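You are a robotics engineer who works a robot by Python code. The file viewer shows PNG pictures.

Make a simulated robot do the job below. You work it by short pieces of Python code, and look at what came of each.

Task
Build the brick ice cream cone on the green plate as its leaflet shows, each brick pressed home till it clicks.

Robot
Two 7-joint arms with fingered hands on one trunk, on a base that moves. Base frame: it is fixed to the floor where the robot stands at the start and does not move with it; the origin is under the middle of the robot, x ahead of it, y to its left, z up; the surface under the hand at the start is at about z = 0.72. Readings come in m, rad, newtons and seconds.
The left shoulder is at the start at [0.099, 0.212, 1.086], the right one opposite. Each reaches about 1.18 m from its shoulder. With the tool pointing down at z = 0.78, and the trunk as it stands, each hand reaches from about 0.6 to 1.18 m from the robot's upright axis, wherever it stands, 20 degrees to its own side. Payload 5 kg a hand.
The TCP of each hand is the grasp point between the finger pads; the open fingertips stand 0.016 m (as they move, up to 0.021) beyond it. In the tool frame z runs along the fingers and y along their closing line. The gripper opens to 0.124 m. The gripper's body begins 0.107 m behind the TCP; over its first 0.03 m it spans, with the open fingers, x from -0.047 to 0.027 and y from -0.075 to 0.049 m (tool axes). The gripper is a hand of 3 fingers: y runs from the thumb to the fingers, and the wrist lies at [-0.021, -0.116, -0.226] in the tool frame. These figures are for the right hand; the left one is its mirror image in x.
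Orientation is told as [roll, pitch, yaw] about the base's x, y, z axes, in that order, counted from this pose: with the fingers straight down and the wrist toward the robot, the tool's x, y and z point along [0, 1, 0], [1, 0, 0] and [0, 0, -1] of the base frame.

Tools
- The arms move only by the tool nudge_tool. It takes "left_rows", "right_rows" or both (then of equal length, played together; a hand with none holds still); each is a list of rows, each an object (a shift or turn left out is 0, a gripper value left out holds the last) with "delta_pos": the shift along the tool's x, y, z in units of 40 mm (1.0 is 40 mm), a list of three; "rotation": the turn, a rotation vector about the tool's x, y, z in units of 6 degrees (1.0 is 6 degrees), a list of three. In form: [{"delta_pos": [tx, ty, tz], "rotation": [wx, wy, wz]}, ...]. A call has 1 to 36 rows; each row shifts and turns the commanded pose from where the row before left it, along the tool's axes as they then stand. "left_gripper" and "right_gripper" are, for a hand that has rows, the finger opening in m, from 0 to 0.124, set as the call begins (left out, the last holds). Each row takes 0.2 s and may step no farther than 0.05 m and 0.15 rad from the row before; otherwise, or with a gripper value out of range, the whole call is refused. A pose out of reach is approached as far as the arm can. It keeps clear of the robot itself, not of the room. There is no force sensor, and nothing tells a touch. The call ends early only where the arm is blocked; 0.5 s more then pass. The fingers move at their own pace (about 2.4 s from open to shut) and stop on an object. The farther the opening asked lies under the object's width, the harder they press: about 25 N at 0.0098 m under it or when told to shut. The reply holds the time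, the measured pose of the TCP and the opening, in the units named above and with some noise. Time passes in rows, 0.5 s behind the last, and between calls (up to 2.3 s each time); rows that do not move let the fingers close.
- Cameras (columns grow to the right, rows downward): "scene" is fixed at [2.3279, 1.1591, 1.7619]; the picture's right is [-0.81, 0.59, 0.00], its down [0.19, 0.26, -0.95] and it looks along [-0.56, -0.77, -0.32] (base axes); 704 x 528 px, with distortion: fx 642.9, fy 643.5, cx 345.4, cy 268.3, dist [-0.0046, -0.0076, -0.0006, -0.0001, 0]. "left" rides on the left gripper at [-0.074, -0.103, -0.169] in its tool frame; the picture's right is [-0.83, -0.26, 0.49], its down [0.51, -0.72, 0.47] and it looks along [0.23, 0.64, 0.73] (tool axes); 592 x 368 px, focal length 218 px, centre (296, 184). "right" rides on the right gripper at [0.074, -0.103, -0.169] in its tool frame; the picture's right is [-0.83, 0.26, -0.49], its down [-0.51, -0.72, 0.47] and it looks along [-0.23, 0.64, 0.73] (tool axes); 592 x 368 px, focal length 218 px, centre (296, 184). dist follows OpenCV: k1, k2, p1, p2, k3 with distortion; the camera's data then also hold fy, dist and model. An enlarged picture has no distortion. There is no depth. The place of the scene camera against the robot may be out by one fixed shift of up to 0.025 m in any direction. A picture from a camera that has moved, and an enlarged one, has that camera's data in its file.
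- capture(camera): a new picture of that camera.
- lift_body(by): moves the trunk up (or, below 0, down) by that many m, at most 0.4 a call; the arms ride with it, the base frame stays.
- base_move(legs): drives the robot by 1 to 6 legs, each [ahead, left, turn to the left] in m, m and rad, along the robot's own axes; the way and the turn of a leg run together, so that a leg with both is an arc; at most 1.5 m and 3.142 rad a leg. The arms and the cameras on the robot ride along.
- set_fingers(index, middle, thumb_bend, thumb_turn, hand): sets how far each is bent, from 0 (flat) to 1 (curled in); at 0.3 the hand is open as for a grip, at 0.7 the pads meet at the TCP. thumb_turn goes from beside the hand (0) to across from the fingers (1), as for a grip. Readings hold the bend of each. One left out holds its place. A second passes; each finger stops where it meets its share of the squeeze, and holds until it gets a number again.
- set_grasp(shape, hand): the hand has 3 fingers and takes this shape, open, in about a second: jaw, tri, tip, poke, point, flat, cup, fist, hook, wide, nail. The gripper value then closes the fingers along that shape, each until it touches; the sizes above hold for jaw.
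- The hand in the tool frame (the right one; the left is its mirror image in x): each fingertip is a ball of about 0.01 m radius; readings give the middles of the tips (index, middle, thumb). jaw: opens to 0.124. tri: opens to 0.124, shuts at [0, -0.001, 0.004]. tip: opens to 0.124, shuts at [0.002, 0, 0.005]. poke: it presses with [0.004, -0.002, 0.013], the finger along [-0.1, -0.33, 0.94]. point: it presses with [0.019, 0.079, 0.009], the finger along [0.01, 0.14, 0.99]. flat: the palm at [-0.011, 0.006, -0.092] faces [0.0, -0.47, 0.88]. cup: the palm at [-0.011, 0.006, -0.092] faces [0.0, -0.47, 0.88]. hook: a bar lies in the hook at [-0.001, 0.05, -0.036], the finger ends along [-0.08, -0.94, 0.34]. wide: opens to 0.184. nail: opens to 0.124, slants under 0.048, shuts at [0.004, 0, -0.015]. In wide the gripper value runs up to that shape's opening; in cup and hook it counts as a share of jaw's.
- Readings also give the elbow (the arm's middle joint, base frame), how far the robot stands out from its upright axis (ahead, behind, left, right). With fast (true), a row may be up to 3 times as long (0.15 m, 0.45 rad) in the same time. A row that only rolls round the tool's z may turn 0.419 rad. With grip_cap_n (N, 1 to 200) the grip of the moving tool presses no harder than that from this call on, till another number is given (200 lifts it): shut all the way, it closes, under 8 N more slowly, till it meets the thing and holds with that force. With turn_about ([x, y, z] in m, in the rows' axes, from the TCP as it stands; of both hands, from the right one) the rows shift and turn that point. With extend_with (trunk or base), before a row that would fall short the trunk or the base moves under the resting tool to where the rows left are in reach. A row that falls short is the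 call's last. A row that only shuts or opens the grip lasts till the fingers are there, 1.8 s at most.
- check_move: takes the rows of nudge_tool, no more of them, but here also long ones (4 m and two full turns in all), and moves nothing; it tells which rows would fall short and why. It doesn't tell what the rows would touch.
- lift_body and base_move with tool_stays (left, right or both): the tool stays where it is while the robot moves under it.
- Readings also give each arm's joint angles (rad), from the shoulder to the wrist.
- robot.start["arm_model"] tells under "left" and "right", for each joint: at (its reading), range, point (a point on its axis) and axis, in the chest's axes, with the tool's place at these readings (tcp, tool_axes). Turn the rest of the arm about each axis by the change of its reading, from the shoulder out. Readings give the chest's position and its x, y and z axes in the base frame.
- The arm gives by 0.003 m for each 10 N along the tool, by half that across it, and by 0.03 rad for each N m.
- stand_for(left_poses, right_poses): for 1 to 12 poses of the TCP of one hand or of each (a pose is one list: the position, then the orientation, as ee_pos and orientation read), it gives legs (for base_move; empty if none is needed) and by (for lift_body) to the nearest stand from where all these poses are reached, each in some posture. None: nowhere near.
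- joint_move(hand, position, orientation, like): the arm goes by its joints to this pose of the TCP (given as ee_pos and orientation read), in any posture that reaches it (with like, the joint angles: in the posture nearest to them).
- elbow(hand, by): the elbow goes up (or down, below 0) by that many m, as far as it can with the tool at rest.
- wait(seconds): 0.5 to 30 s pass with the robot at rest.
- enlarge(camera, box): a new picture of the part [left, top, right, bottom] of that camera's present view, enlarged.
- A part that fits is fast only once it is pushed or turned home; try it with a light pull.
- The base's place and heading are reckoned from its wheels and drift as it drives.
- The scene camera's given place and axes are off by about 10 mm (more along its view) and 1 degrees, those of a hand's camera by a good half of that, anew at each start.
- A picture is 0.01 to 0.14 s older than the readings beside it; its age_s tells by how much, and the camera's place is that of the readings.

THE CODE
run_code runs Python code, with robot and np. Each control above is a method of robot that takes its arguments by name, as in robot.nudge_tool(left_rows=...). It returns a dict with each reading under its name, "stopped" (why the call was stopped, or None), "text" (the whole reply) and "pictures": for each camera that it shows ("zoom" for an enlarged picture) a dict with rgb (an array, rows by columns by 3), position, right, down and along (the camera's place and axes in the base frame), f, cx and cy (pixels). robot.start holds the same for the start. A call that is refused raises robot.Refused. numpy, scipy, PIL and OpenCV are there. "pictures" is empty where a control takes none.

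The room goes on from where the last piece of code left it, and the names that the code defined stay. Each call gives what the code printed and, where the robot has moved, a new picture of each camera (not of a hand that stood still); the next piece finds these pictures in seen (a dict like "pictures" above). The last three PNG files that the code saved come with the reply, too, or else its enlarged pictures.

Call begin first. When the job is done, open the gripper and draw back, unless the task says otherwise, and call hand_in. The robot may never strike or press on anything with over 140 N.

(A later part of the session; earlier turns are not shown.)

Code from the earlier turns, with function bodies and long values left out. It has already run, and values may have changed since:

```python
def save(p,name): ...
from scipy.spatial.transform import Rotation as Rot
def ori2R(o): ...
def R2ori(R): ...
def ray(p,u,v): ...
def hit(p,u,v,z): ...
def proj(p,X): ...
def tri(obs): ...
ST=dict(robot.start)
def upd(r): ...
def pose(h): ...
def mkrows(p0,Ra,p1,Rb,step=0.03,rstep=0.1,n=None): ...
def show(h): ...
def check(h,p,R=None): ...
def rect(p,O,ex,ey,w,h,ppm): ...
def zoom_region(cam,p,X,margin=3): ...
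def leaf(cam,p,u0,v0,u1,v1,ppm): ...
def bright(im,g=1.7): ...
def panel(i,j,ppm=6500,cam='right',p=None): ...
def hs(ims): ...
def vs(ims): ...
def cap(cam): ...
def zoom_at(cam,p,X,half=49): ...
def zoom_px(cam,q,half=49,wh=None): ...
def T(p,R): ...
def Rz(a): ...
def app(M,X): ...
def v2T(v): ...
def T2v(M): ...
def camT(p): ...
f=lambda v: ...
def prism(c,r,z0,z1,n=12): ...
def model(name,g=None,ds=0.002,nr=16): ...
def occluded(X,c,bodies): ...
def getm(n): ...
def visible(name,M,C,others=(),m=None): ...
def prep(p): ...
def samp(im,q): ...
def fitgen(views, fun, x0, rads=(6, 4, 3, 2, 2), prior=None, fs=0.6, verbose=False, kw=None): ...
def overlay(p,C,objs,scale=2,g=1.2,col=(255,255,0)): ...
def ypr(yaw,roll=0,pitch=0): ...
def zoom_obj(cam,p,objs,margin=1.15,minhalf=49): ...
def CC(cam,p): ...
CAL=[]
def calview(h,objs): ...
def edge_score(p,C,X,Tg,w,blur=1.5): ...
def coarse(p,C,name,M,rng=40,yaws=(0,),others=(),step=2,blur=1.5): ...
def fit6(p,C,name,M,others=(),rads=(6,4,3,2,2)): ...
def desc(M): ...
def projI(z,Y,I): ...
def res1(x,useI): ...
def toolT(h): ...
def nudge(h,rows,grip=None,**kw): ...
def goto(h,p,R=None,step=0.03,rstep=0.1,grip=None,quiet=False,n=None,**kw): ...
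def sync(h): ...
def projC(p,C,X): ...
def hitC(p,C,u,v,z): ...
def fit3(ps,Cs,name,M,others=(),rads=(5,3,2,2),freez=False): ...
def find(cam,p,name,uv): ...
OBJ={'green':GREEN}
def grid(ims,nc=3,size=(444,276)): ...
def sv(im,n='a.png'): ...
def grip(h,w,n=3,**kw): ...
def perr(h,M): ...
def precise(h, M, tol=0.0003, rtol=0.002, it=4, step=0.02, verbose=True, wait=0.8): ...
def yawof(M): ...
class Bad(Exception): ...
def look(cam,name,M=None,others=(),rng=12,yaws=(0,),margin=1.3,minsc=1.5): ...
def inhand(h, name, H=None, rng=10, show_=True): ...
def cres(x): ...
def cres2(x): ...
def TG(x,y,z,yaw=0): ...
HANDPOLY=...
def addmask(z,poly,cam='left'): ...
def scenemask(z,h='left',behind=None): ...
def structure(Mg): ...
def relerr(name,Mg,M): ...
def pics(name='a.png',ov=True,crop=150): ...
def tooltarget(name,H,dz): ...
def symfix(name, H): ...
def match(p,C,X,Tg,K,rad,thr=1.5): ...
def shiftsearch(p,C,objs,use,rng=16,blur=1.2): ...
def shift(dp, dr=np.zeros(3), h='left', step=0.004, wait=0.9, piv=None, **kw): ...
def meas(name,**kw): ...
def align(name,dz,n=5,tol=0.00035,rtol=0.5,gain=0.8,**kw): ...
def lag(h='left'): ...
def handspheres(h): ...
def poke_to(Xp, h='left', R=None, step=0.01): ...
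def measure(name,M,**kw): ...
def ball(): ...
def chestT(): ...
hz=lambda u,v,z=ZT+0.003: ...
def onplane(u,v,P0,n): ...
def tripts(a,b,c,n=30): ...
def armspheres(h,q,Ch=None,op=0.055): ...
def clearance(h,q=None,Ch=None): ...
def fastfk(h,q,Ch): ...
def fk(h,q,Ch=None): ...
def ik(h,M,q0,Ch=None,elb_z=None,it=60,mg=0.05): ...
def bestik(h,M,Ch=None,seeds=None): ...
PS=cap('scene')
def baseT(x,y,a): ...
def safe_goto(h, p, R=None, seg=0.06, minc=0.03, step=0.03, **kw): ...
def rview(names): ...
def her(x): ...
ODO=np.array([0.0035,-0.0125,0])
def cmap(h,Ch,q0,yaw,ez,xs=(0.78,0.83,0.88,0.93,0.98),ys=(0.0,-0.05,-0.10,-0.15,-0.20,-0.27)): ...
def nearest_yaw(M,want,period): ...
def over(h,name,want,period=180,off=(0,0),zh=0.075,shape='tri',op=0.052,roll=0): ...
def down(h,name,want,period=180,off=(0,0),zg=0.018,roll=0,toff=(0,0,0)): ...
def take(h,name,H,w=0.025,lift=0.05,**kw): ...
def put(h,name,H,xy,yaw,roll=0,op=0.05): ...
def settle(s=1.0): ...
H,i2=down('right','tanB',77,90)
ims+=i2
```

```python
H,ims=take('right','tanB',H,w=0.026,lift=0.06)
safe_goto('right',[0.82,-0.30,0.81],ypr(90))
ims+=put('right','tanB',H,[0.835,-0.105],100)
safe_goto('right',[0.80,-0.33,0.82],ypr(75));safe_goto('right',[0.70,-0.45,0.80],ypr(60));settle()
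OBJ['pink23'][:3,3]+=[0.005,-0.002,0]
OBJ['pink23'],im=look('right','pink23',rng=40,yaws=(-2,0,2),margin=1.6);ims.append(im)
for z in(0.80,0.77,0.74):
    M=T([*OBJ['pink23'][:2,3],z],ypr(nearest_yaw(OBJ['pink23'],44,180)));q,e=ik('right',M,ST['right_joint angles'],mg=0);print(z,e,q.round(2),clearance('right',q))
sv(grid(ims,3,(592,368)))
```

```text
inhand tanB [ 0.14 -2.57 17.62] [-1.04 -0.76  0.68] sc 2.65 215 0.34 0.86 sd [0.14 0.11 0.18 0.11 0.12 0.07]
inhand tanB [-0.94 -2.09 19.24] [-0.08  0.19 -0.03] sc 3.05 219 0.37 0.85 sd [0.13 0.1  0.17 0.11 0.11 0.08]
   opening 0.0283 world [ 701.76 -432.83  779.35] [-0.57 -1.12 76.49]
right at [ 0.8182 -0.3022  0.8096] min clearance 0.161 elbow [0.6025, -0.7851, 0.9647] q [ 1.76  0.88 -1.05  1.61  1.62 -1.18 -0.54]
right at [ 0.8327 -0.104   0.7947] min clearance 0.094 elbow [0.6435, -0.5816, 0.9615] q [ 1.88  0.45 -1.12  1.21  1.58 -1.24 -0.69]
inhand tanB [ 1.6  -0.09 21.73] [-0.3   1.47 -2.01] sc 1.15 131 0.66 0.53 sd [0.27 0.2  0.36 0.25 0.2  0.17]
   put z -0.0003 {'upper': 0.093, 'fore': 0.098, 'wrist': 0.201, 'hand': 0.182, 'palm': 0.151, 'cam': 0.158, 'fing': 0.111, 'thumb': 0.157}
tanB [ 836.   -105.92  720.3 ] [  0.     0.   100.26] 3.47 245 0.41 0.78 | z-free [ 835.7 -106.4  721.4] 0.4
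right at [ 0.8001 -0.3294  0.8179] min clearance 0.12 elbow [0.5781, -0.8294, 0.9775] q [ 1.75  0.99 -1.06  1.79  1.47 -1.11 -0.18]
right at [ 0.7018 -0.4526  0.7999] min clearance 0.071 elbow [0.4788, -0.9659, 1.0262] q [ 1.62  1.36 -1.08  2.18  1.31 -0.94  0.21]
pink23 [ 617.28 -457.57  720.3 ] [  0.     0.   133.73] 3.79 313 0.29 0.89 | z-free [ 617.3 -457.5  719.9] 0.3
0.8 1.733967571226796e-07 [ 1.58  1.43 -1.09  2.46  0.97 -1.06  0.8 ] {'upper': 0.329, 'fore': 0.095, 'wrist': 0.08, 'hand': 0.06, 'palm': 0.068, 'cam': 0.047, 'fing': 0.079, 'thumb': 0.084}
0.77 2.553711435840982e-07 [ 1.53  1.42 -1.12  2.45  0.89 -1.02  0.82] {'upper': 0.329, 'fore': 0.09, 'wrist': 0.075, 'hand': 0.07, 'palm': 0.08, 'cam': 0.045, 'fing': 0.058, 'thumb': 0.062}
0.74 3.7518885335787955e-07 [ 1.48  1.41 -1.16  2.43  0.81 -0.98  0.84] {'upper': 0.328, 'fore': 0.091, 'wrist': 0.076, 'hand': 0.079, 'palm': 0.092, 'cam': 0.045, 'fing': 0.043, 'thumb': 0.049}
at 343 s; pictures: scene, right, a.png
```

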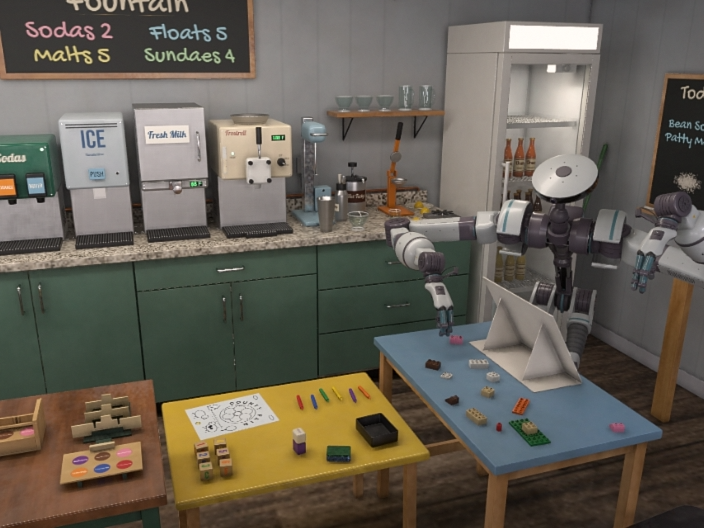

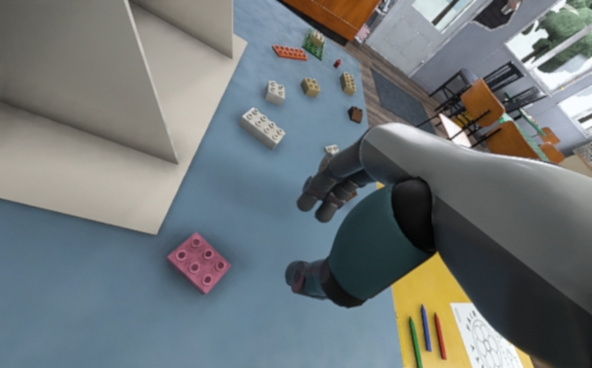

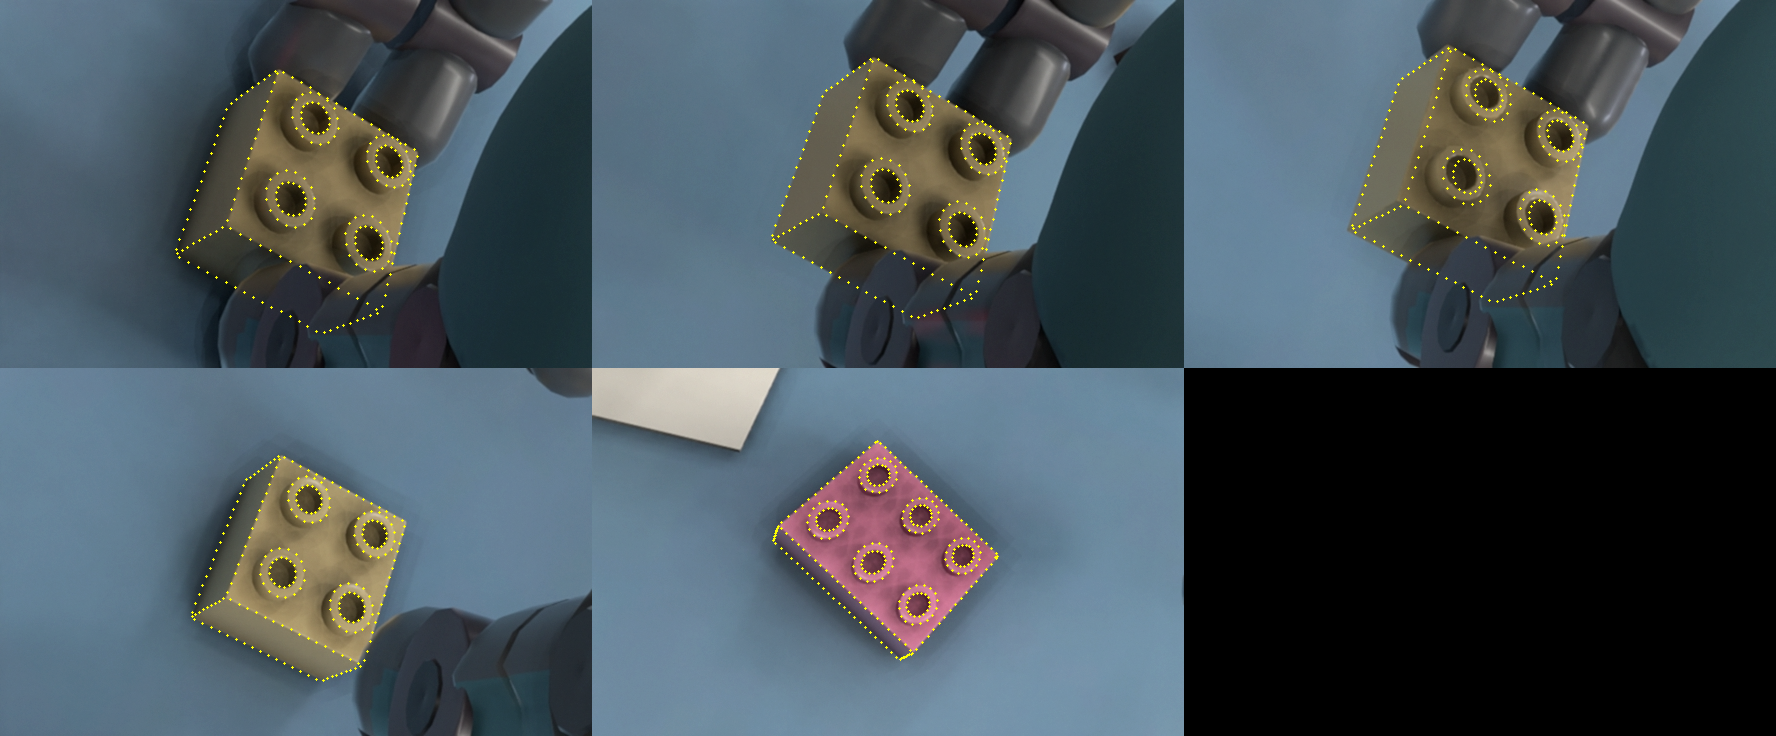

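```python
MOUNT={'left':None,'right':None}
def avgT(Ms): return T(np.mean([M[:3,3] for M in Ms],0),Rot.from_matrix([M[:3,:3] for M in Ms]).mean().as_matrix())
MOUNT['left']=avgT([np.linalg.inv(z['tool'])@camT(z) for z in CAL]);print(desc(MOUNT['left']),np.std([(np.linalg.inv(z['tool'])@camT(z))[:3,3] for z in CAL],0))
Mx=np.diag([-1,1,1,1.]);MOUNT['right']=Mx@MOUNT['left']@Mx;print(desc(MOUNT['right']),desc(np.linalg.inv(toolT('right'))@camT(cap('right'))))
def toolC(h,p): return camT(p)@np.linalg.inv(MOUNT[h])
def inhand(h,name,H=None,rng=18):
    p=cap(h);Tl=toolC(h,p);M=Tl@H;z=zoom_obj(h,p,[(name,M)],1.3);C=CC(h,z)
    if ST[h+'_shape'] in('tri','jaw'): addmask(z,HANDPOLY['grip'],h)
    s_,sc,d=shiftsearch(z,C,[(name,M)],[0],rng);M1=T(d,np.eye(3))@M;M2,info=fit6(z,C,name,M1,rads=(7,5,4,3,2,2))
    H2=np.linalg.inv(Tl)@M2
    print('inhand',name,(H2[:3,3]*1000).round(2),np.degrees(Rot.from_matrix(H2[:3,:3]@H[:3,:3].T).as_rotvec()).round(2),'sc',round(sc,2),info['n'],round(info['med'],2),round(info['inl'],2))
    if sc<1.0: sv(overlay(z,C,[(name,M2)],1),'bad.png');raise Bad('in hand?')
    return H2,overlay(z,C,[(name,M2)],1)
ims=[over('right','pink23',44,180)]
H,i2=down('right','pink23',44,180);ims+=i2[1:]
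H,i2=take('right','pink23',H,w=0.026,lift=0.05);ims+=i2[1:]
safe_goto('right',[0.72,-0.44,0.80],ypr(55));safe_goto('right',[0.82,-0.30,0.81],ypr(90))
ims+=put('right','pink23',H,[0.90,-0.095],100)
sv(grid(ims,3,(592,368)))
```

```text
[ -73.65 -102.48 -169.56] [  32.78  -29.51 -162.48] [0.0008 0.0008 0.0007]
[  73.65 -102.48 -169.56] [ 32.78  29.51 162.48] [  74.45 -102.95 -167.49] [ 32.85  29.56 162.55]
right at [ 0.6172 -0.4605  0.7947] min clearance 0.05 elbow [0.452, -0.9881, 1.0432] q [ 1.54  1.44 -1.07  2.46  0.96 -1.04  0.79]
pink23 [ 616.84 -457.43  720.3 ] [  0.     0.   133.87] 3.29 319 0.41 0.81 | z-free [ 616.2 -457.5  721.5] 0.42
pink23 [ 617.64 -456.45  720.3 ] [  0.     0.   133.78] 3.56 318 0.48 0.74 | z-free [ 616.4 -456.6  722.2] 0.47
pink23 [ 617.29 -457.05  720.3 ] [  0.     0.   133.77] 3.43 327 0.5 0.74 | z-free [ 616.2 -457.1  721.8] 0.48
   in tool [ 1.08 -0.66 18.2 ] [179.89   0.17   0.29] {'upper': 0.328, 'fore': 0.09, 'wrist': 0.075, 'hand': 0.08, 'palm': 0.093, 'cam': 0.045, 'fing': 0.042, 'thumb': 0.048}
inhand pink23 [ 0.25 -0.15 16.93] [-0.13  0.01  0.23] sc 3.26 178 0.21 0.95
inhand pink23 [-0.2  -0.15 16.91] [ 0.02 -0.81  0.91] sc 3.44 175 0.2 0.94
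   opening 0.0292 world [ 618.04 -455.4   771.39] [ -0.13   0.8  132.64]
right at [ 0.7196 -0.4414  0.7999] min clearance 0.038 elbow [0.4892, -0.9515, 1.0215] q [ 1.61  1.32 -1.07  2.16  1.22 -0.97  0.33]
right at [ 0.8192 -0.3032  0.8081] min clearance 0.08 elbow [0.6014, -0.7848, 0.9695] q [ 1.77  0.88 -1.06  1.61  1.63 -1.18 -0.55]
right at [ 0.8985 -0.094   0.7907] min clearance 0.053 elbow [0.6373, -0.5268, 0.9793] q [ 1.92  0.34 -1.1   0.9   1.64 -1.27 -0.9 ]
inhand pink23 [-0.04 -0.28 17.21] [ 0.39  1.35 -0.8 ] sc 3.07 172 0.25 0.87
   put z 0.0008 {'upper': 0.045, 'fore': 0.061, 'wrist': 0.259, 'hand': 0.232, 'palm': 0.197, 'cam': 0.215, 'fing': 0.17, 'thumb': 0.214}
pink23 [901.33 -94.94 720.3 ] [   0.      0.   -169.96] 2.94 288 0.42 0.83 | z-free [901.  -95.6 721.7] 0.39
at 375 s; pictures: scene, right, a.png
```

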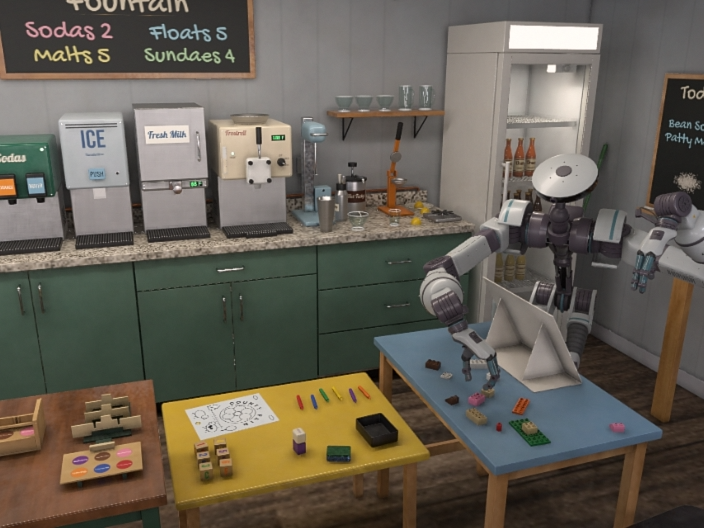

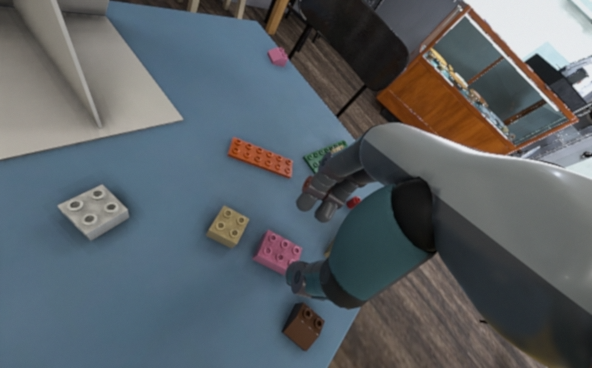

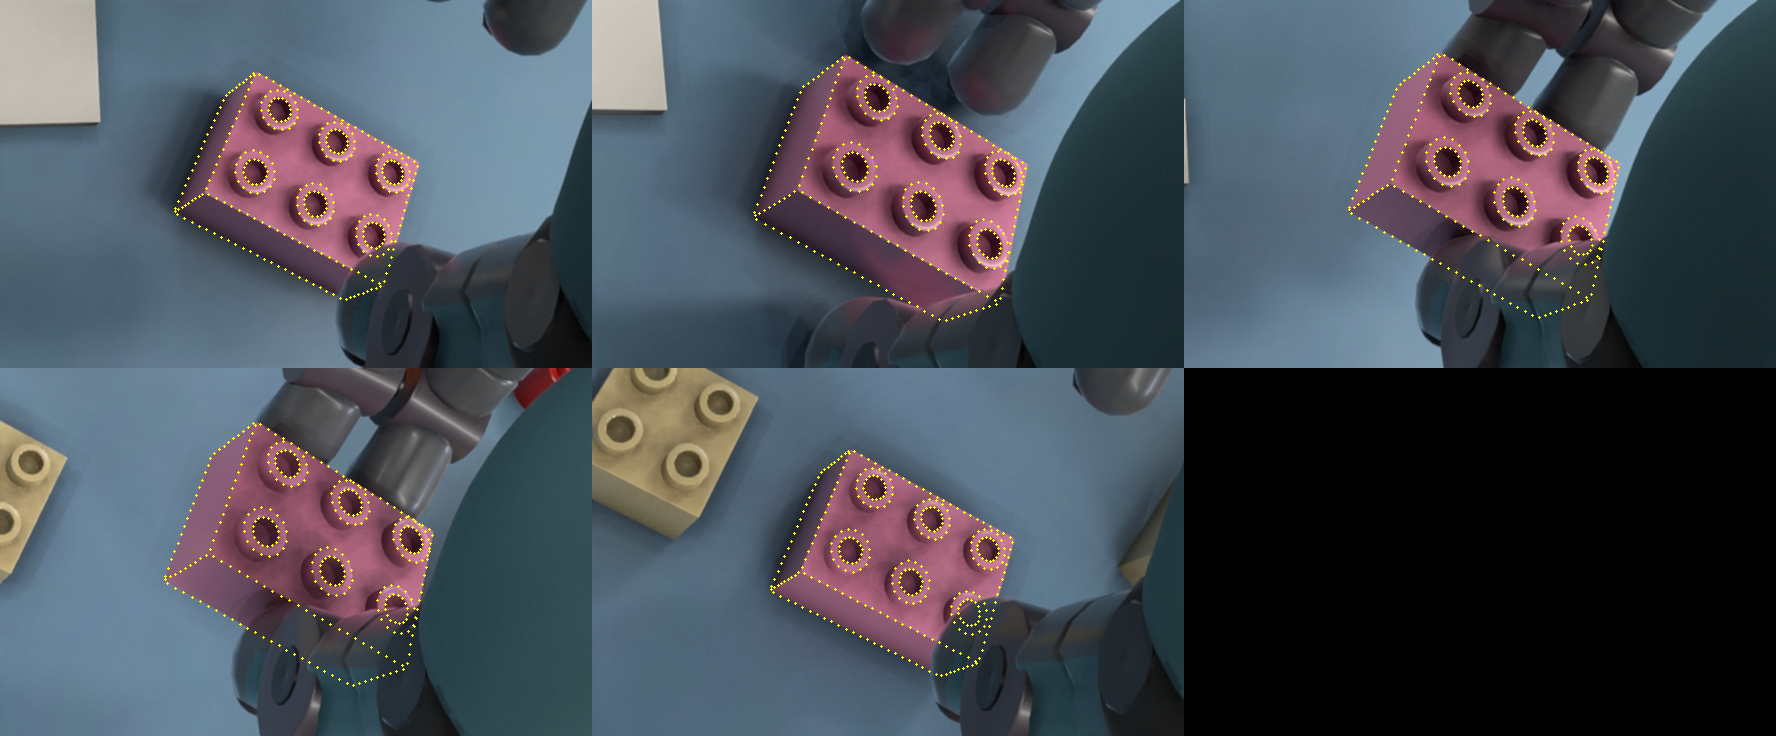

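```python
ims=[over('right','white22',82,90)]
H,i2=down('right','white22',82,90);ims+=i2[1:]
H,i2=take('right','white22',H,w=0.026,lift=0.05);ims+=i2[1:]
ims+=put('right','white22',H,[0.897,-0.18],100)[1:]
safe_goto('right',[0.86,-0.28,0.80],ypr(60))
ims.append(over('right','brown23',26,180))
H,i2=down('right','brown23',26,180);ims+=i2[1:]
H,i2=take('right','brown23',H,w=0.026,lift=0.05);ims+=i2[1:]
ims+=put('right','brown23',H,[0.832,-0.19],100)[1:]
sv(grid(ims,4))
for roll in(0,10,15,20,25):
  for z in(0.79,0.74):
    M=T([*OBJ['white24'][:2,3],z],ypr(53.4,roll));q,e=ik('right',M,ST['right_joint angles'],mg=0);print(roll,z,round(e,4),clearance('right',q))
M=T([*OBJ['white24'][:2,3],0.74],ypr(143.4));q,e=ik('right',M,ST['right_joint angles'],mg=0);print(round(e,4),q,clearance('right',q))
```

```text
right at [ 0.7411 -0.17    0.7937] min clearance 0.037 elbow [0.6253, -0.7084, 0.9536] q [ 1.81  0.72 -1.18  1.74  1.35 -1.09 -0.09]
white22 [ 740.24 -167.9   720.3 ] [ 0.    0.   82.04] 3.78 242 0.36 0.85 | z-free [ 739.8 -168.3  721.2] 0.34
white22 [ 740.67 -165.95  720.3 ] [ 0.  0. 82.] 3.59 241 0.45 0.75 | z-free [ 740.5 -166.1  720.7] 0.45
white22 [ 740.03 -167.03  720.3 ] [ 0.    0.   81.99] 3.75 244 0.46 0.72 | z-free [ 740.  -167.   720.3] 0.48
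   in tool [-0.38 -0.79 17.9 ] [179.89   0.    90.06] {'upper': 0.188, 'fore': 0.098, 'wrist': 0.093, 'hand': 0.108, 'palm': 0.084, 'cam': 0.06, 'fing': 0.05, 'thumb': 0.071}
inhand white22 [-1.35  0.54 17.76] [-0.7  -1.18 -0.22] sc 3.19 142 0.26 0.92
inhand white22 [-1.23  0.18 17.78] [ 0.2  -0.13 -0.44] sc 3.32 145 0.26 0.92
   opening 0.0282 world [ 741.71 -165.48  771.02] [-1.31 -0.5  82.65]
right at [ 0.8943 -0.1799  0.7922] min clearance 0.119 elbow [0.6439, -0.6116, 0.9763] q [ 1.89  0.52 -1.12  1.08  1.69 -1.29 -0.88]
inhand white22 [-1.06 -0.04 17.67] [-0.25  1.22  0.17] sc 3.12 149 0.28 0.88
   put z 0.0001 {'upper': 0.113, 'fore': 0.127, 'wrist': 0.283, 'hand': 0.254, 'palm': 0.217, 'cam': 0.235, 'fing': 0.189, 'thumb': 0.235}
white22 [ 898.42 -179.49  720.3 ] [  0.     0.   100.46] 3.41 236 0.47 0.74 | z-free [ 897.9 -180.6  722.6] 0.38
right at [ 0.8585 -0.2817  0.7996] min clearance 0.139 elbow [0.6076, -0.7816, 0.9791] q [ 1.82  0.88 -1.17  1.66  1.28 -1.04  0.11]
right at [ 0.8427 -0.3571  0.7957] min clearance 0.114 elbow [0.5785, -0.838, 0.982] q [ 1.76  1.01 -1.16  1.89  0.89 -1.22  0.87]
brown23 [ 838.78 -355.49  720.3 ] [  0.     0.   115.79] 2.82 306 0.33 0.81 | z-free [ 838.8 -355.5  720.3] 0.33
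brown23 [ 839.89 -355.06  720.3 ] [  0.     0.   115.93] 3.43 320 0.47 0.76 | z-free [ 839.  -354.8  721.5] 0.37
brown23 [ 839.02 -355.22  720.3 ] [  0.     0.   115.84] 3.15 325 0.56 0.66 | z-free [ 838.1 -355.   721.5] 0.42
   in tool [ 2.15 -1.26 18.29] [-179.71    0.11    0.4 ] {'upper': 0.268, 'fore': 0.135, 'wrist': 0.131, 'hand': 0.146, 'palm': 0.209, 'cam': 0.129, 'fing': 0.234, 'thumb': 0.182}
inhand brown23 [ 0.62 -0.05 16.45] [-0.12 -0.79 -0.89] sc 2.55 174 0.23 0.9
inhand brown23 [ 0.52 -0.07 17.03] [-0.39  0.89  0.25] sc 3.46 176 0.25 0.88
   opening 0.0277 world [ 840.1  -354.36  770.47] [ -0.51  -0.09 116.48]
right at [ 0.831  -0.1902  0.7914] min clearance 0.142 elbow [0.6349, -0.6715, 0.9667] q [ 1.85  0.64 -1.15  1.38  1.66 -1.21 -0.72]
inhand brown23 [ 0.72 -0.92 16.26] [ 0.61 -0.28 -0.01] sc 3.55 176 0.22 0.82
   put z 0.0006 {'upper': 0.161, 'fore': 0.145, 'wrist': 0.218, 'hand': 0.2, 'palm': 0.163, 'cam': 0.177, 'fing': 0.13, 'thumb': 0.176}
brown23 [ 832.21 -189.83  720.3 ] [   0.      0.   -168.89] 2.89 304 0.34 0.84 | z-free [ 832.1 -189.9  720.5] 0.34
0 0.79 0.0 {'upper': 0.253, 'fore': 0.047, 'wrist': 0.032, 'hand': 0.047, 'palm': 0.086, 'cam': -0.011, 'fing': 0.089, 'thumb': 0.075}
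0 0.74 0.0 {'upper': 0.253, 'fore': 0.044, 'wrist': 0.029, 'hand': 0.044, 'palm': 0.097, 'cam': 0.013, 'fing': 0.066, 'thumb': 0.047}
10 0.79 0.0 {'upper': 0.263, 'fore': 0.079, 'wrist': 0.066, 'hand': 0.08, 'palm': 0.106, 'cam': 0.009, 'fing': 0.089, 'thumb': 0.075}
10 0.74 0.0 {'upper': 0.263, 'fore': 0.08, 'wrist': 0.066, 'hand': 0.081, 'palm': 0.111, 'cam': 0.033, 'fing': 0.066, 'thumb': 0.047}
15 0.79 0.0 {'upper': 0.266, 'fore': 0.094, 'wrist': 0.082, 'hand': 0.096, 'palm': 0.117, 'cam': 0.022, 'fing': 0.089, 'thumb': 0.075}
15 0.74 0.0 {'upper': 0.266, 'fore': 0.096, 'wrist': 0.085, 'hand': 0.1, 'palm': 0.118, 'cam': 0.044, 'fing': 0.067, 'thumb': 0.047}
20 0.79 0.0 {'upper': 0.269, 'fore': 0.108, 'wrist': 0.099, 'hand': 0.111, 'palm': 0.127, 'cam': 0.037, 'fing': 0.09, 'thumb': 0.075}
20 0.74 0.0 {'upper': 0.268, 'fore': 0.112, 'wrist': 0.103, 'hand': 0.118, 'palm': 0.124, 'cam': 0.057, 'fing': 0.067, 'thumb': 0.047}
25 0.79 0.0 {'upper': 0.271, 'fore': 0.122, 'wrist': 0.115, 'hand': 0.126, 'palm': 0.138, 'cam': 0.051, 'fing': 0.09, 'thumb': 0.075}
25 0.74 0.0 {'upper': 0.27, 'fore': 0.128, 'wrist': 0.122, 'hand': 0.125, 'palm': 0.13, 'cam': 0.07, 'fing': 0.067, 'thumb': 0.047}
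0.0 [ 1.7518  0.7215 -1.1706  1.5688  1.8618 -1.4853 -1.3076] {'upper': 0.193, 'fore': 0.136, 'wrist': 0.164, 'hand': 0.14, 'palm': 0.09, 'cam': 0.168, 'fing': 0.015, 'thumb': 0.097}
at 429 s; pictures: scene, right, a.png
```

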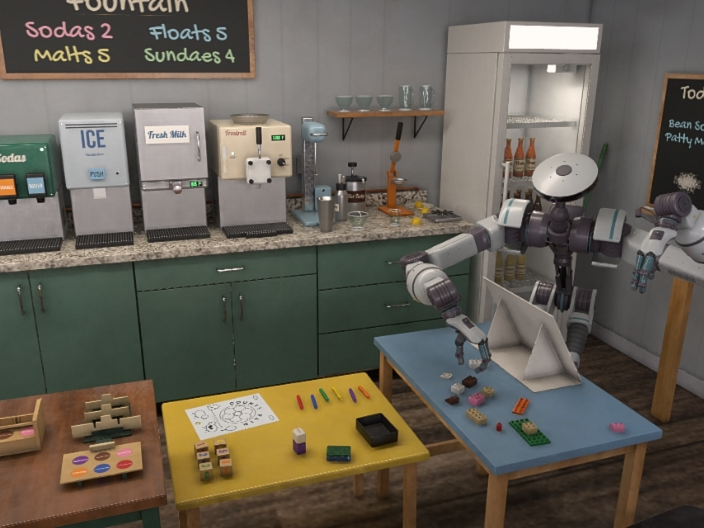

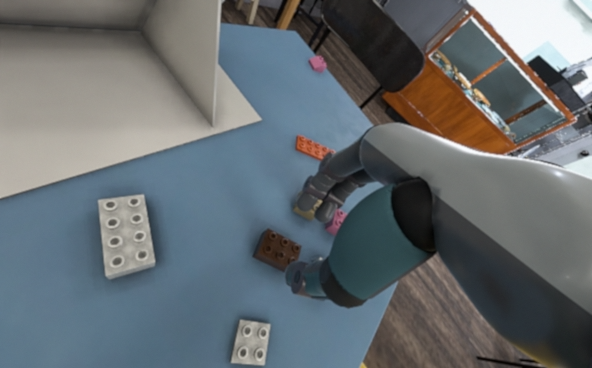

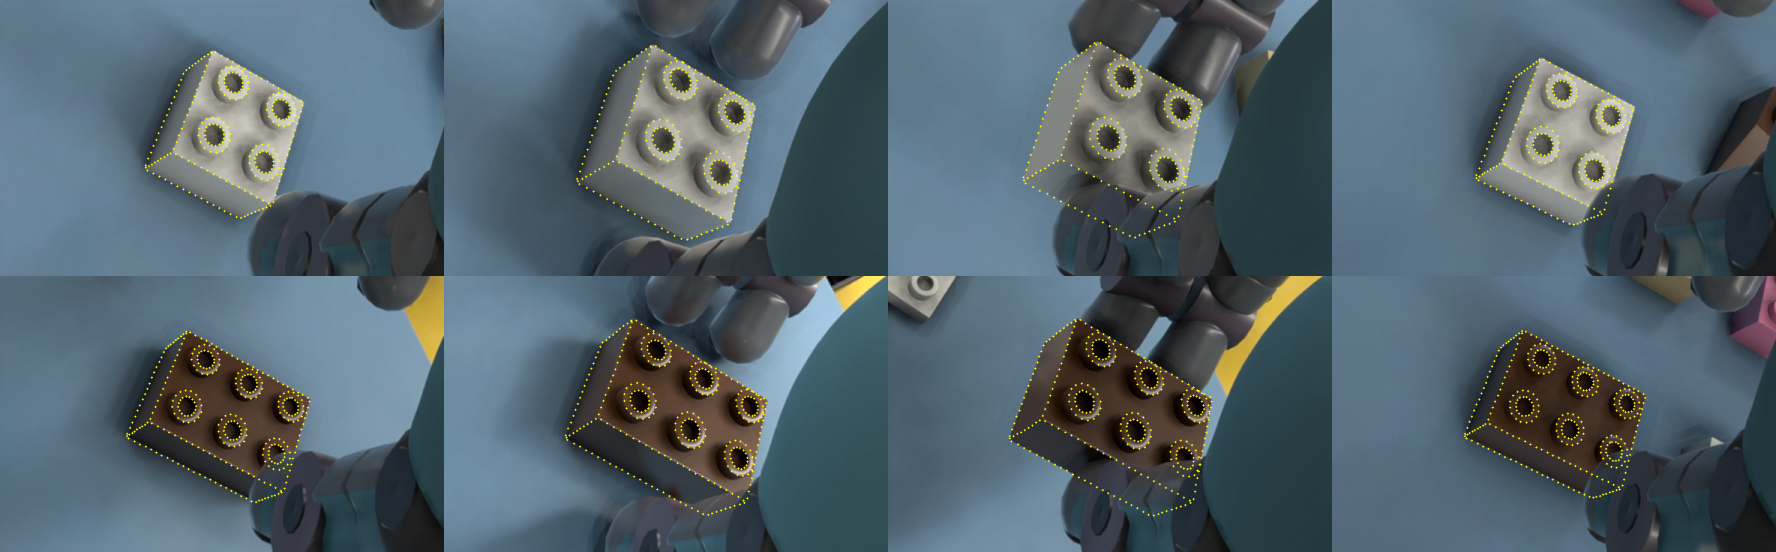

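```python
safe_goto('right',[0.80,-0.29,0.80],ypr(60,25))
ims=[over('right','white24',53,180,shape='tip',roll=25,zh=0.065)]
H,i2=down('right','white24',53,180,roll=25,zg=0.0135,toff=(0,0,0.0045));ims+=i2[1:]
ims.append(zoom_px('scene',projC(PS,CC('scene',PS),(toolT('right')[:3,3]-ODO+[0,0,0.12])[None])[0],90)['rgb'])
sv(grid(ims,3,(592,400)))
```

```text
right at [ 0.7995 -0.291   0.7992] min clearance 0.159 elbow [0.586, -0.8104, 0.9664] q [ 1.74  0.94 -1.11  1.63  1.73 -1.01  0.03]
right at [ 0.7043 -0.2677  0.7848] min clearance 0.052 elbow [0.5692, -0.8412, 0.9637] q [ 1.69  1.01 -1.17  1.93  1.46 -0.88  0.45]
white24 [ 704.71 -263.79  720.3 ] [  0.     0.   143.15] 3.03 338 0.39 0.88 | z-free [ 704.6 -264.   720.7] 0.38
white24 [ 704.56 -263.6   720.3 ] [  0.     0.   143.38] 3.19 335 0.52 0.77 | z-free [ 704.3 -264.1  721.5] 0.42
white24 [ 705.29 -262.93  720.3 ] [  0.     0.   143.28] 3.0 318 0.48 0.75 | z-free [ 705.1 -263.3  721.1] 0.48
   in tool [-6.28  0.94 14.83] [-179.94  -24.69    0.13] {'upper': 0.271, 'fore': 0.128, 'wrist': 0.122, 'hand': 0.124, 'palm': 0.127, 'cam': 0.071, 'fing': 0.066, 'thumb': 0.046}
at 444 s; pictures: scene, right, a.png
```

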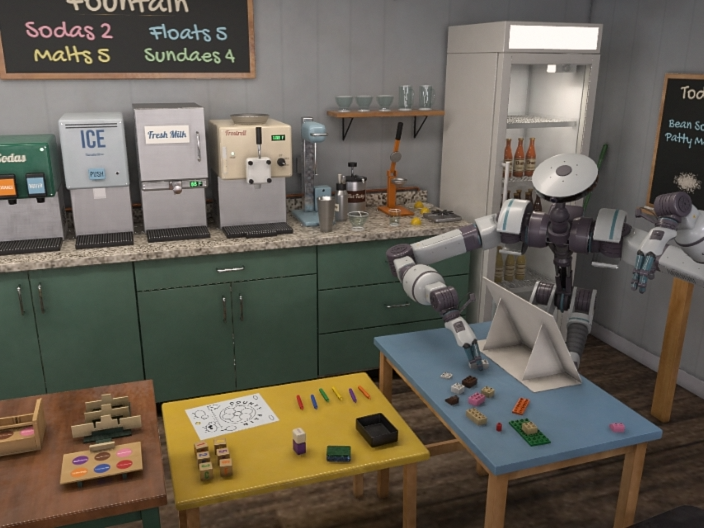

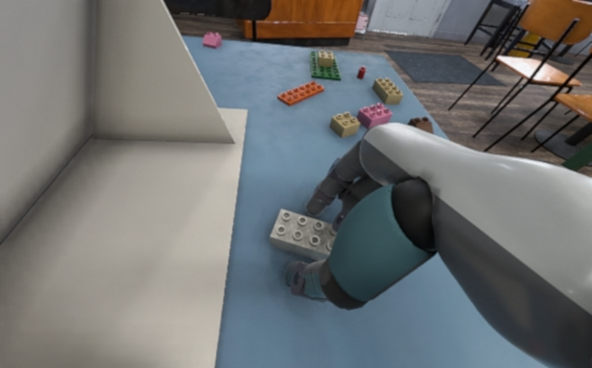

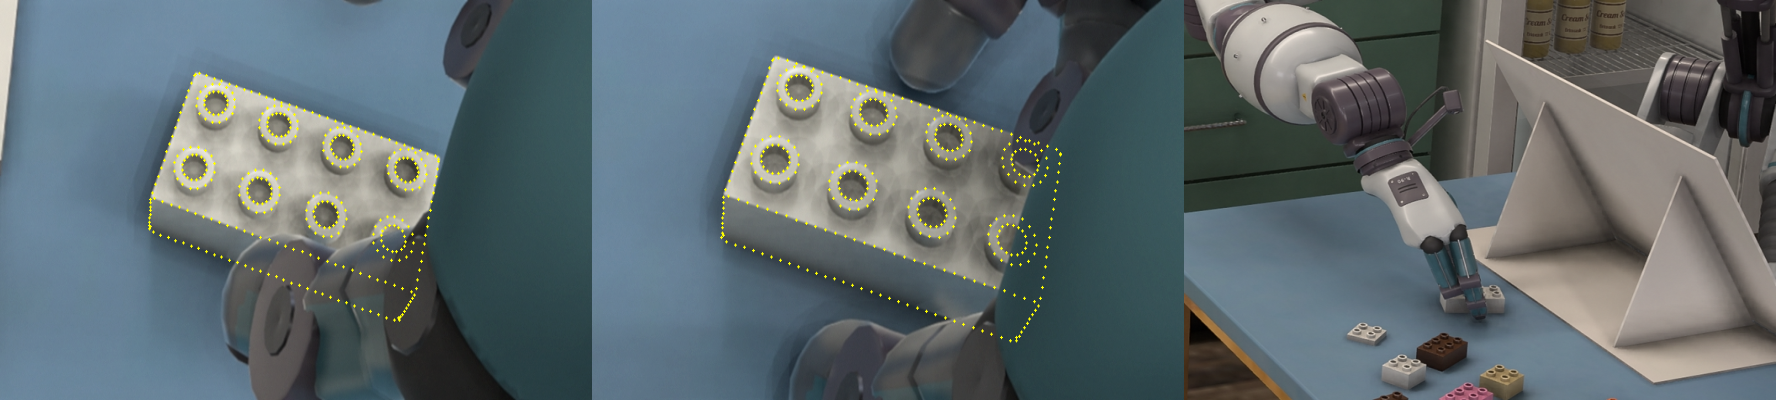

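```python
H,ims=take('right','white24',H,w=0.026,lift=0.03)
ims+=put('right','white24',H,[0.80,-0.38],65,roll=25)[1:]
safe_goto('right',[0.80,-0.38,0.80],ypr(65))
ims.append(over('right','white24',65,180))
H,i2=down('right','white24',65,180)
H,i2=take('right','white24',H,w=0.026,lift=0.05);ims+=i2[1:]
ims+=put('right','white24',H,[0.925,-0.26],100)[1:]
safe_goto('right',[0.86,-0.36,0.90],ypr(55));settle()
sv(grid(ims,3,(592,368)))
z=robot.enlarge(camera='scene',box=[390,310,570,445])['pictures']['zoom'];sv(z['rgb'],'b.png')
```

```text
inhand white24 [-6.14  0.84 15.01] [-0.35 -0.48 -1.1 ] sc 2.59 306 0.31 0.87
inhand white24 [-6.3   0.61 15.43] [ 0.26 -0.07 -0.1 ] sc 2.67 301 0.32 0.83
   opening 0.0289 world [ 704.77 -263.77  752.15] [ -0.46   0.5  144.34]
right at [ 0.8008 -0.3824  0.7919] min clearance 0.189 elbow [0.5587, -0.8633, 0.9728] q [ 1.69  1.06 -1.08  1.61  1.89 -1.07 -0.21]
inhand white24 [-6.18  0.46 15.11] [ 0.67  0.12 -0.11] sc 2.89 308 0.35 0.88
   put z 0.0001 {'upper': 0.281, 'fore': 0.256, 'wrist': 0.274, 'hand': 0.24, 'palm': 0.233, 'cam': 0.205, 'fing': 0.182, 'thumb': 0.178}
white24 [ 800.22 -379.72  720.3 ] [  0.     0.   156.41] 2.65 289 0.41 0.89 | z-free [ 800.2 -379.9  720.8] 0.36
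right at [ 0.8001 -0.3818  0.8008] min clearance 0.12 elbow [0.5546, -0.8788, 0.9993] q [ 1.76  1.12 -1.16  1.87  1.4  -1.   -0.01]
right at [ 0.8    -0.3797  0.7944] min clearance 0.122 elbow [0.552, -0.8814, 0.9967] q [ 1.76  1.12 -1.16  1.86  1.42 -0.99 -0.04]
white24 [ 799.5  -380.07  720.3 ] [  0.     0.   156.44] 3.0 362 0.32 0.88 | z-free [ 799.4 -380.1  720.5] 0.31
white24 [ 800.19 -380.12  720.3 ] [  0.     0.   156.41] 3.43 378 0.31 0.85 | z-free [ 799.9 -380.3  720.9] 0.34
white24 [ 800.8  -379.87  720.3 ] [  0.     0.   156.56] 3.09 366 0.55 0.65 | z-free [ 799.7 -380.5  722. ] 0.36
   in tool [ 0.57 -1.2  18.41] [179.89  -0.29  -0.04] {'upper': 0.29, 'fore': 0.187, 'wrist': 0.18, 'hand': 0.195, 'palm': 0.201, 'cam': 0.139, 'fing': 0.179, 'thumb': 0.179}
inhand white24 [ 1.71 -0.35 17.69] [-0.59 -0.03 -0.62] sc 3.54 230 0.21 0.94
inhand white24 [ 1.55 -0.38 17.95] [ 0.45 -0.51  0.58] sc 3.57 248 0.19 0.96
   opening 0.0277 world [ 798.73 -377.82  770.36] [ -0.14   0.54 156.6 ]
right at [ 0.9248 -0.2596  0.7915] min clearance 0.158 elbow [0.643, -0.6617, 0.9795] q [ 1.89  0.63 -1.12  1.09  1.76 -1.31 -0.98]
inhand white24 [ 1.28 -0.64 17.63] [-0.93 -1.1  -1.16] sc 2.99 250 0.21 0.95
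   put z 0.0009 {'upper': 0.154, 'fore': 0.173, 'wrist': 0.332, 'hand': 0.298, 'palm': 0.262, 'cam': 0.284, 'fing': 0.24, 'thumb': 0.287}
white24 [ 924.88 -260.    720.3 ] [   0.      0.   -169.34] 2.92 370 0.43 0.85 | z-free [ 924.5 -260.7  721.8] 0.35
right at [ 0.86   -0.3604  0.8999] min clearance 0.173 elbow [0.5893, -0.8383, 1.0333] q [ 1.95  1.03 -1.16  1.75  1.38 -1.14  0.16]
at 491 s; pictures: scene, right, a.png, b.png
```

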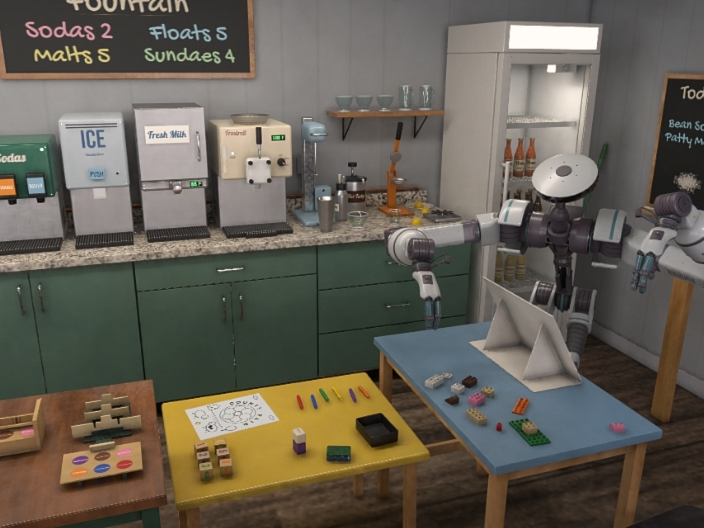

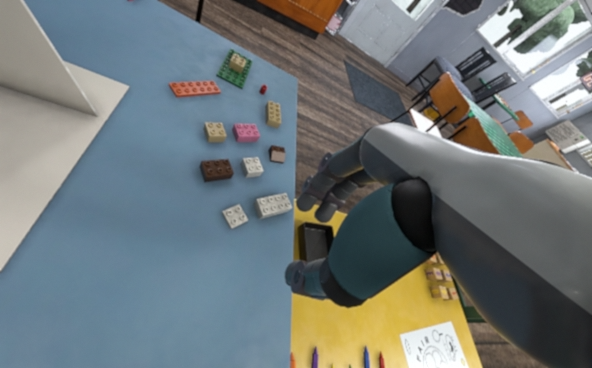

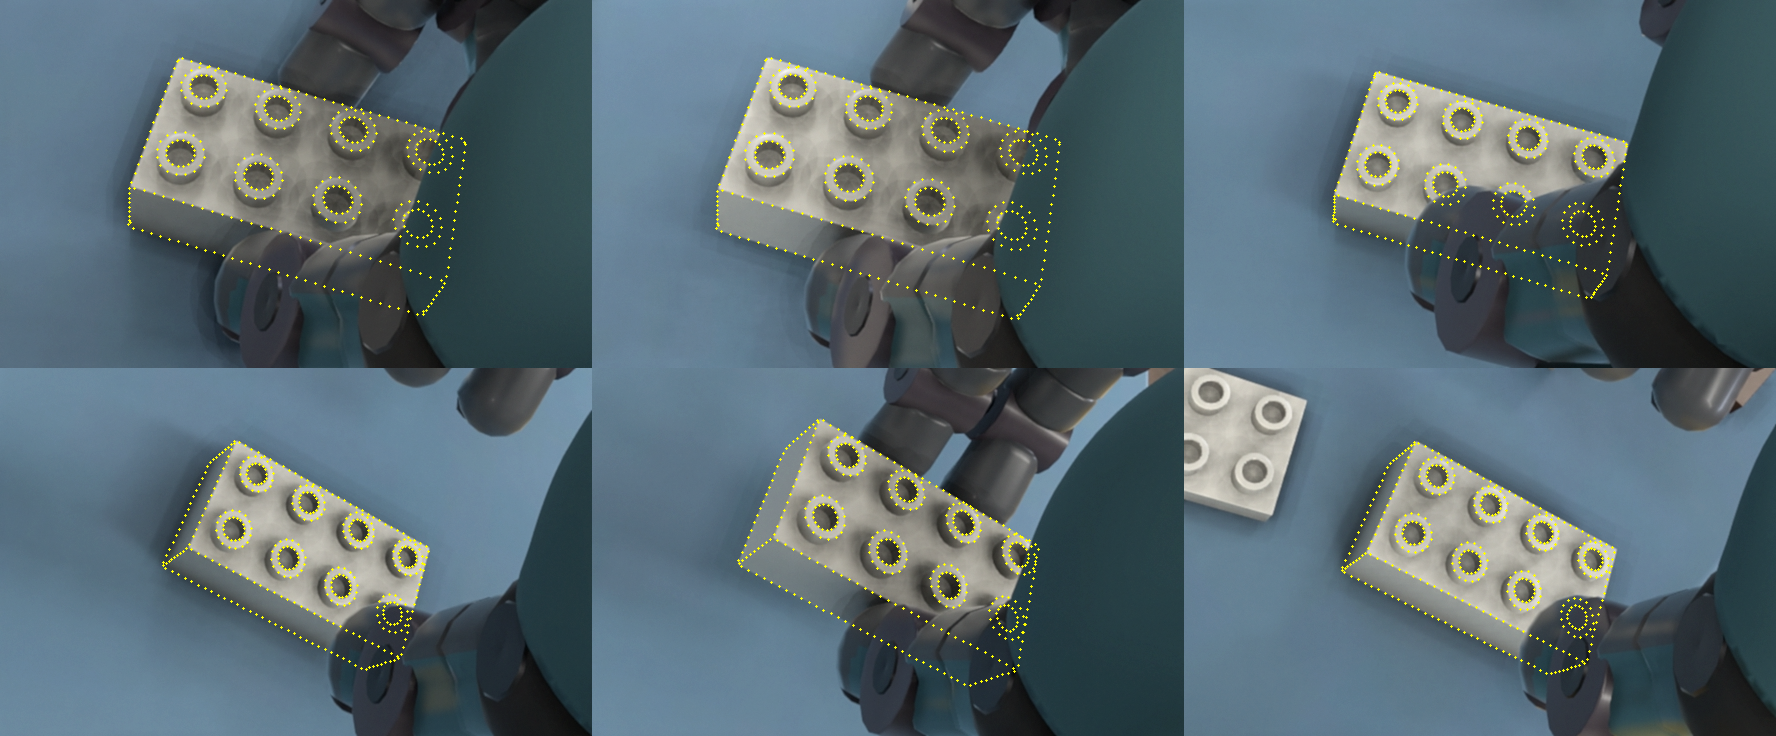

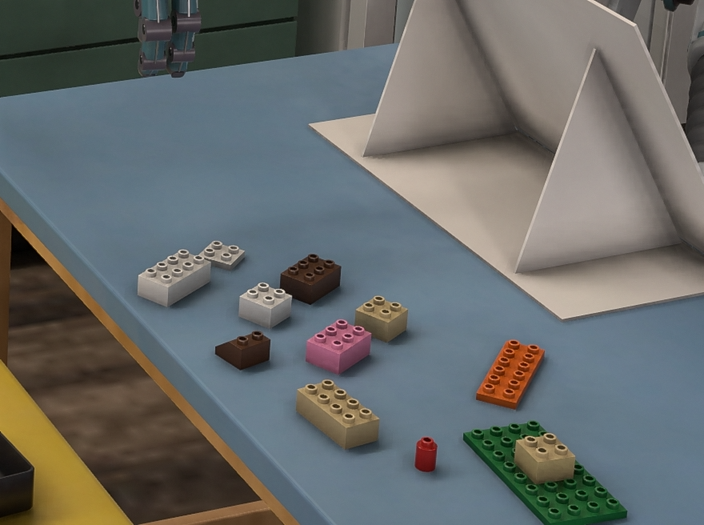

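```python
b=ST['robot x, y, heading'];B=T([b[0],b[1],0],Rz(b[2]))
safe_goto('right',[0.80,-0.45,1.10],ypr(45));safe_goto('right',app(B,[0.60,-0.36,1.20]),ypr(np.degrees(b[2])+20))
r=upd(robot.base_move(legs=[[0,0,-0.43]]));print(r['stopped'],r['robot x, y, heading']);sync('left');sync('right');print(clearance('left'),clearance('right'))
r=upd(robot.base_move(legs=[[0,0.44,0]]));print(r['stopped'],r['robot x, y, heading']);sync('left');sync('right');print(clearance('left'),clearance('right'))
PL1=cap('left')
goto('left',[0.66,0.42,1.05],ypr(25,0,10));settle();PL2=cap('left');sv(hs([PL1['rgb'],PL2['rgb']]));print(ST['left_elbow'])
```

```text
right at [ 0.7999 -0.4507  1.0991] min clearance 0.248 elbow [0.5554, -0.8896, 1.106] q [ 2.18  1.16 -1.02  1.87  1.5  -1.47  0.34]
right at [ 0.6976 -0.5205  1.2007] min clearance 0.268 elbow [0.5179, -0.9285, 1.1325] q [ 2.31  1.26 -0.89  1.99  1.68 -1.67  0.41]
None [0.0035, -0.4428, 0.009]
{'upper': 0.319, 'fore': 0.262, 'wrist': 0.296, 'hand': 0.204, 'palm': 0.182, 'cam': 0.27, 'fing': 0.103, 'thumb': 0.108} {'upper': 0.427, 'fore': 0.576, 'wrist': 0.565, 'hand': 0.492, 'palm': 0.468, 'cam': 0.496, 'fing': 0.42, 'thumb': 0.442}
None [0.0002, -0.0001, -0.0]
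{'upper': 0.497, 'fore': 0.499, 'wrist': 0.484, 'hand': 0.416, 'palm': 0.391, 'cam': 0.415, 'fing': 0.357, 'thumb': 0.384} {'upper': 0.296, 'fore': 0.289, 'wrist': 0.375, 'hand': 0.297, 'palm': 0.284, 'cam': 0.361, 'fing': 0.205, 'thumb': 0.198}
left pos [0.6612 0.4204 1.0498] ori [-0.1 10.  25.2] open 0.1173 t 510.0 stop None
[0.2915, 0.6449, 1.0576]
at 511 s; pictures: scene, right, left, a.png
```

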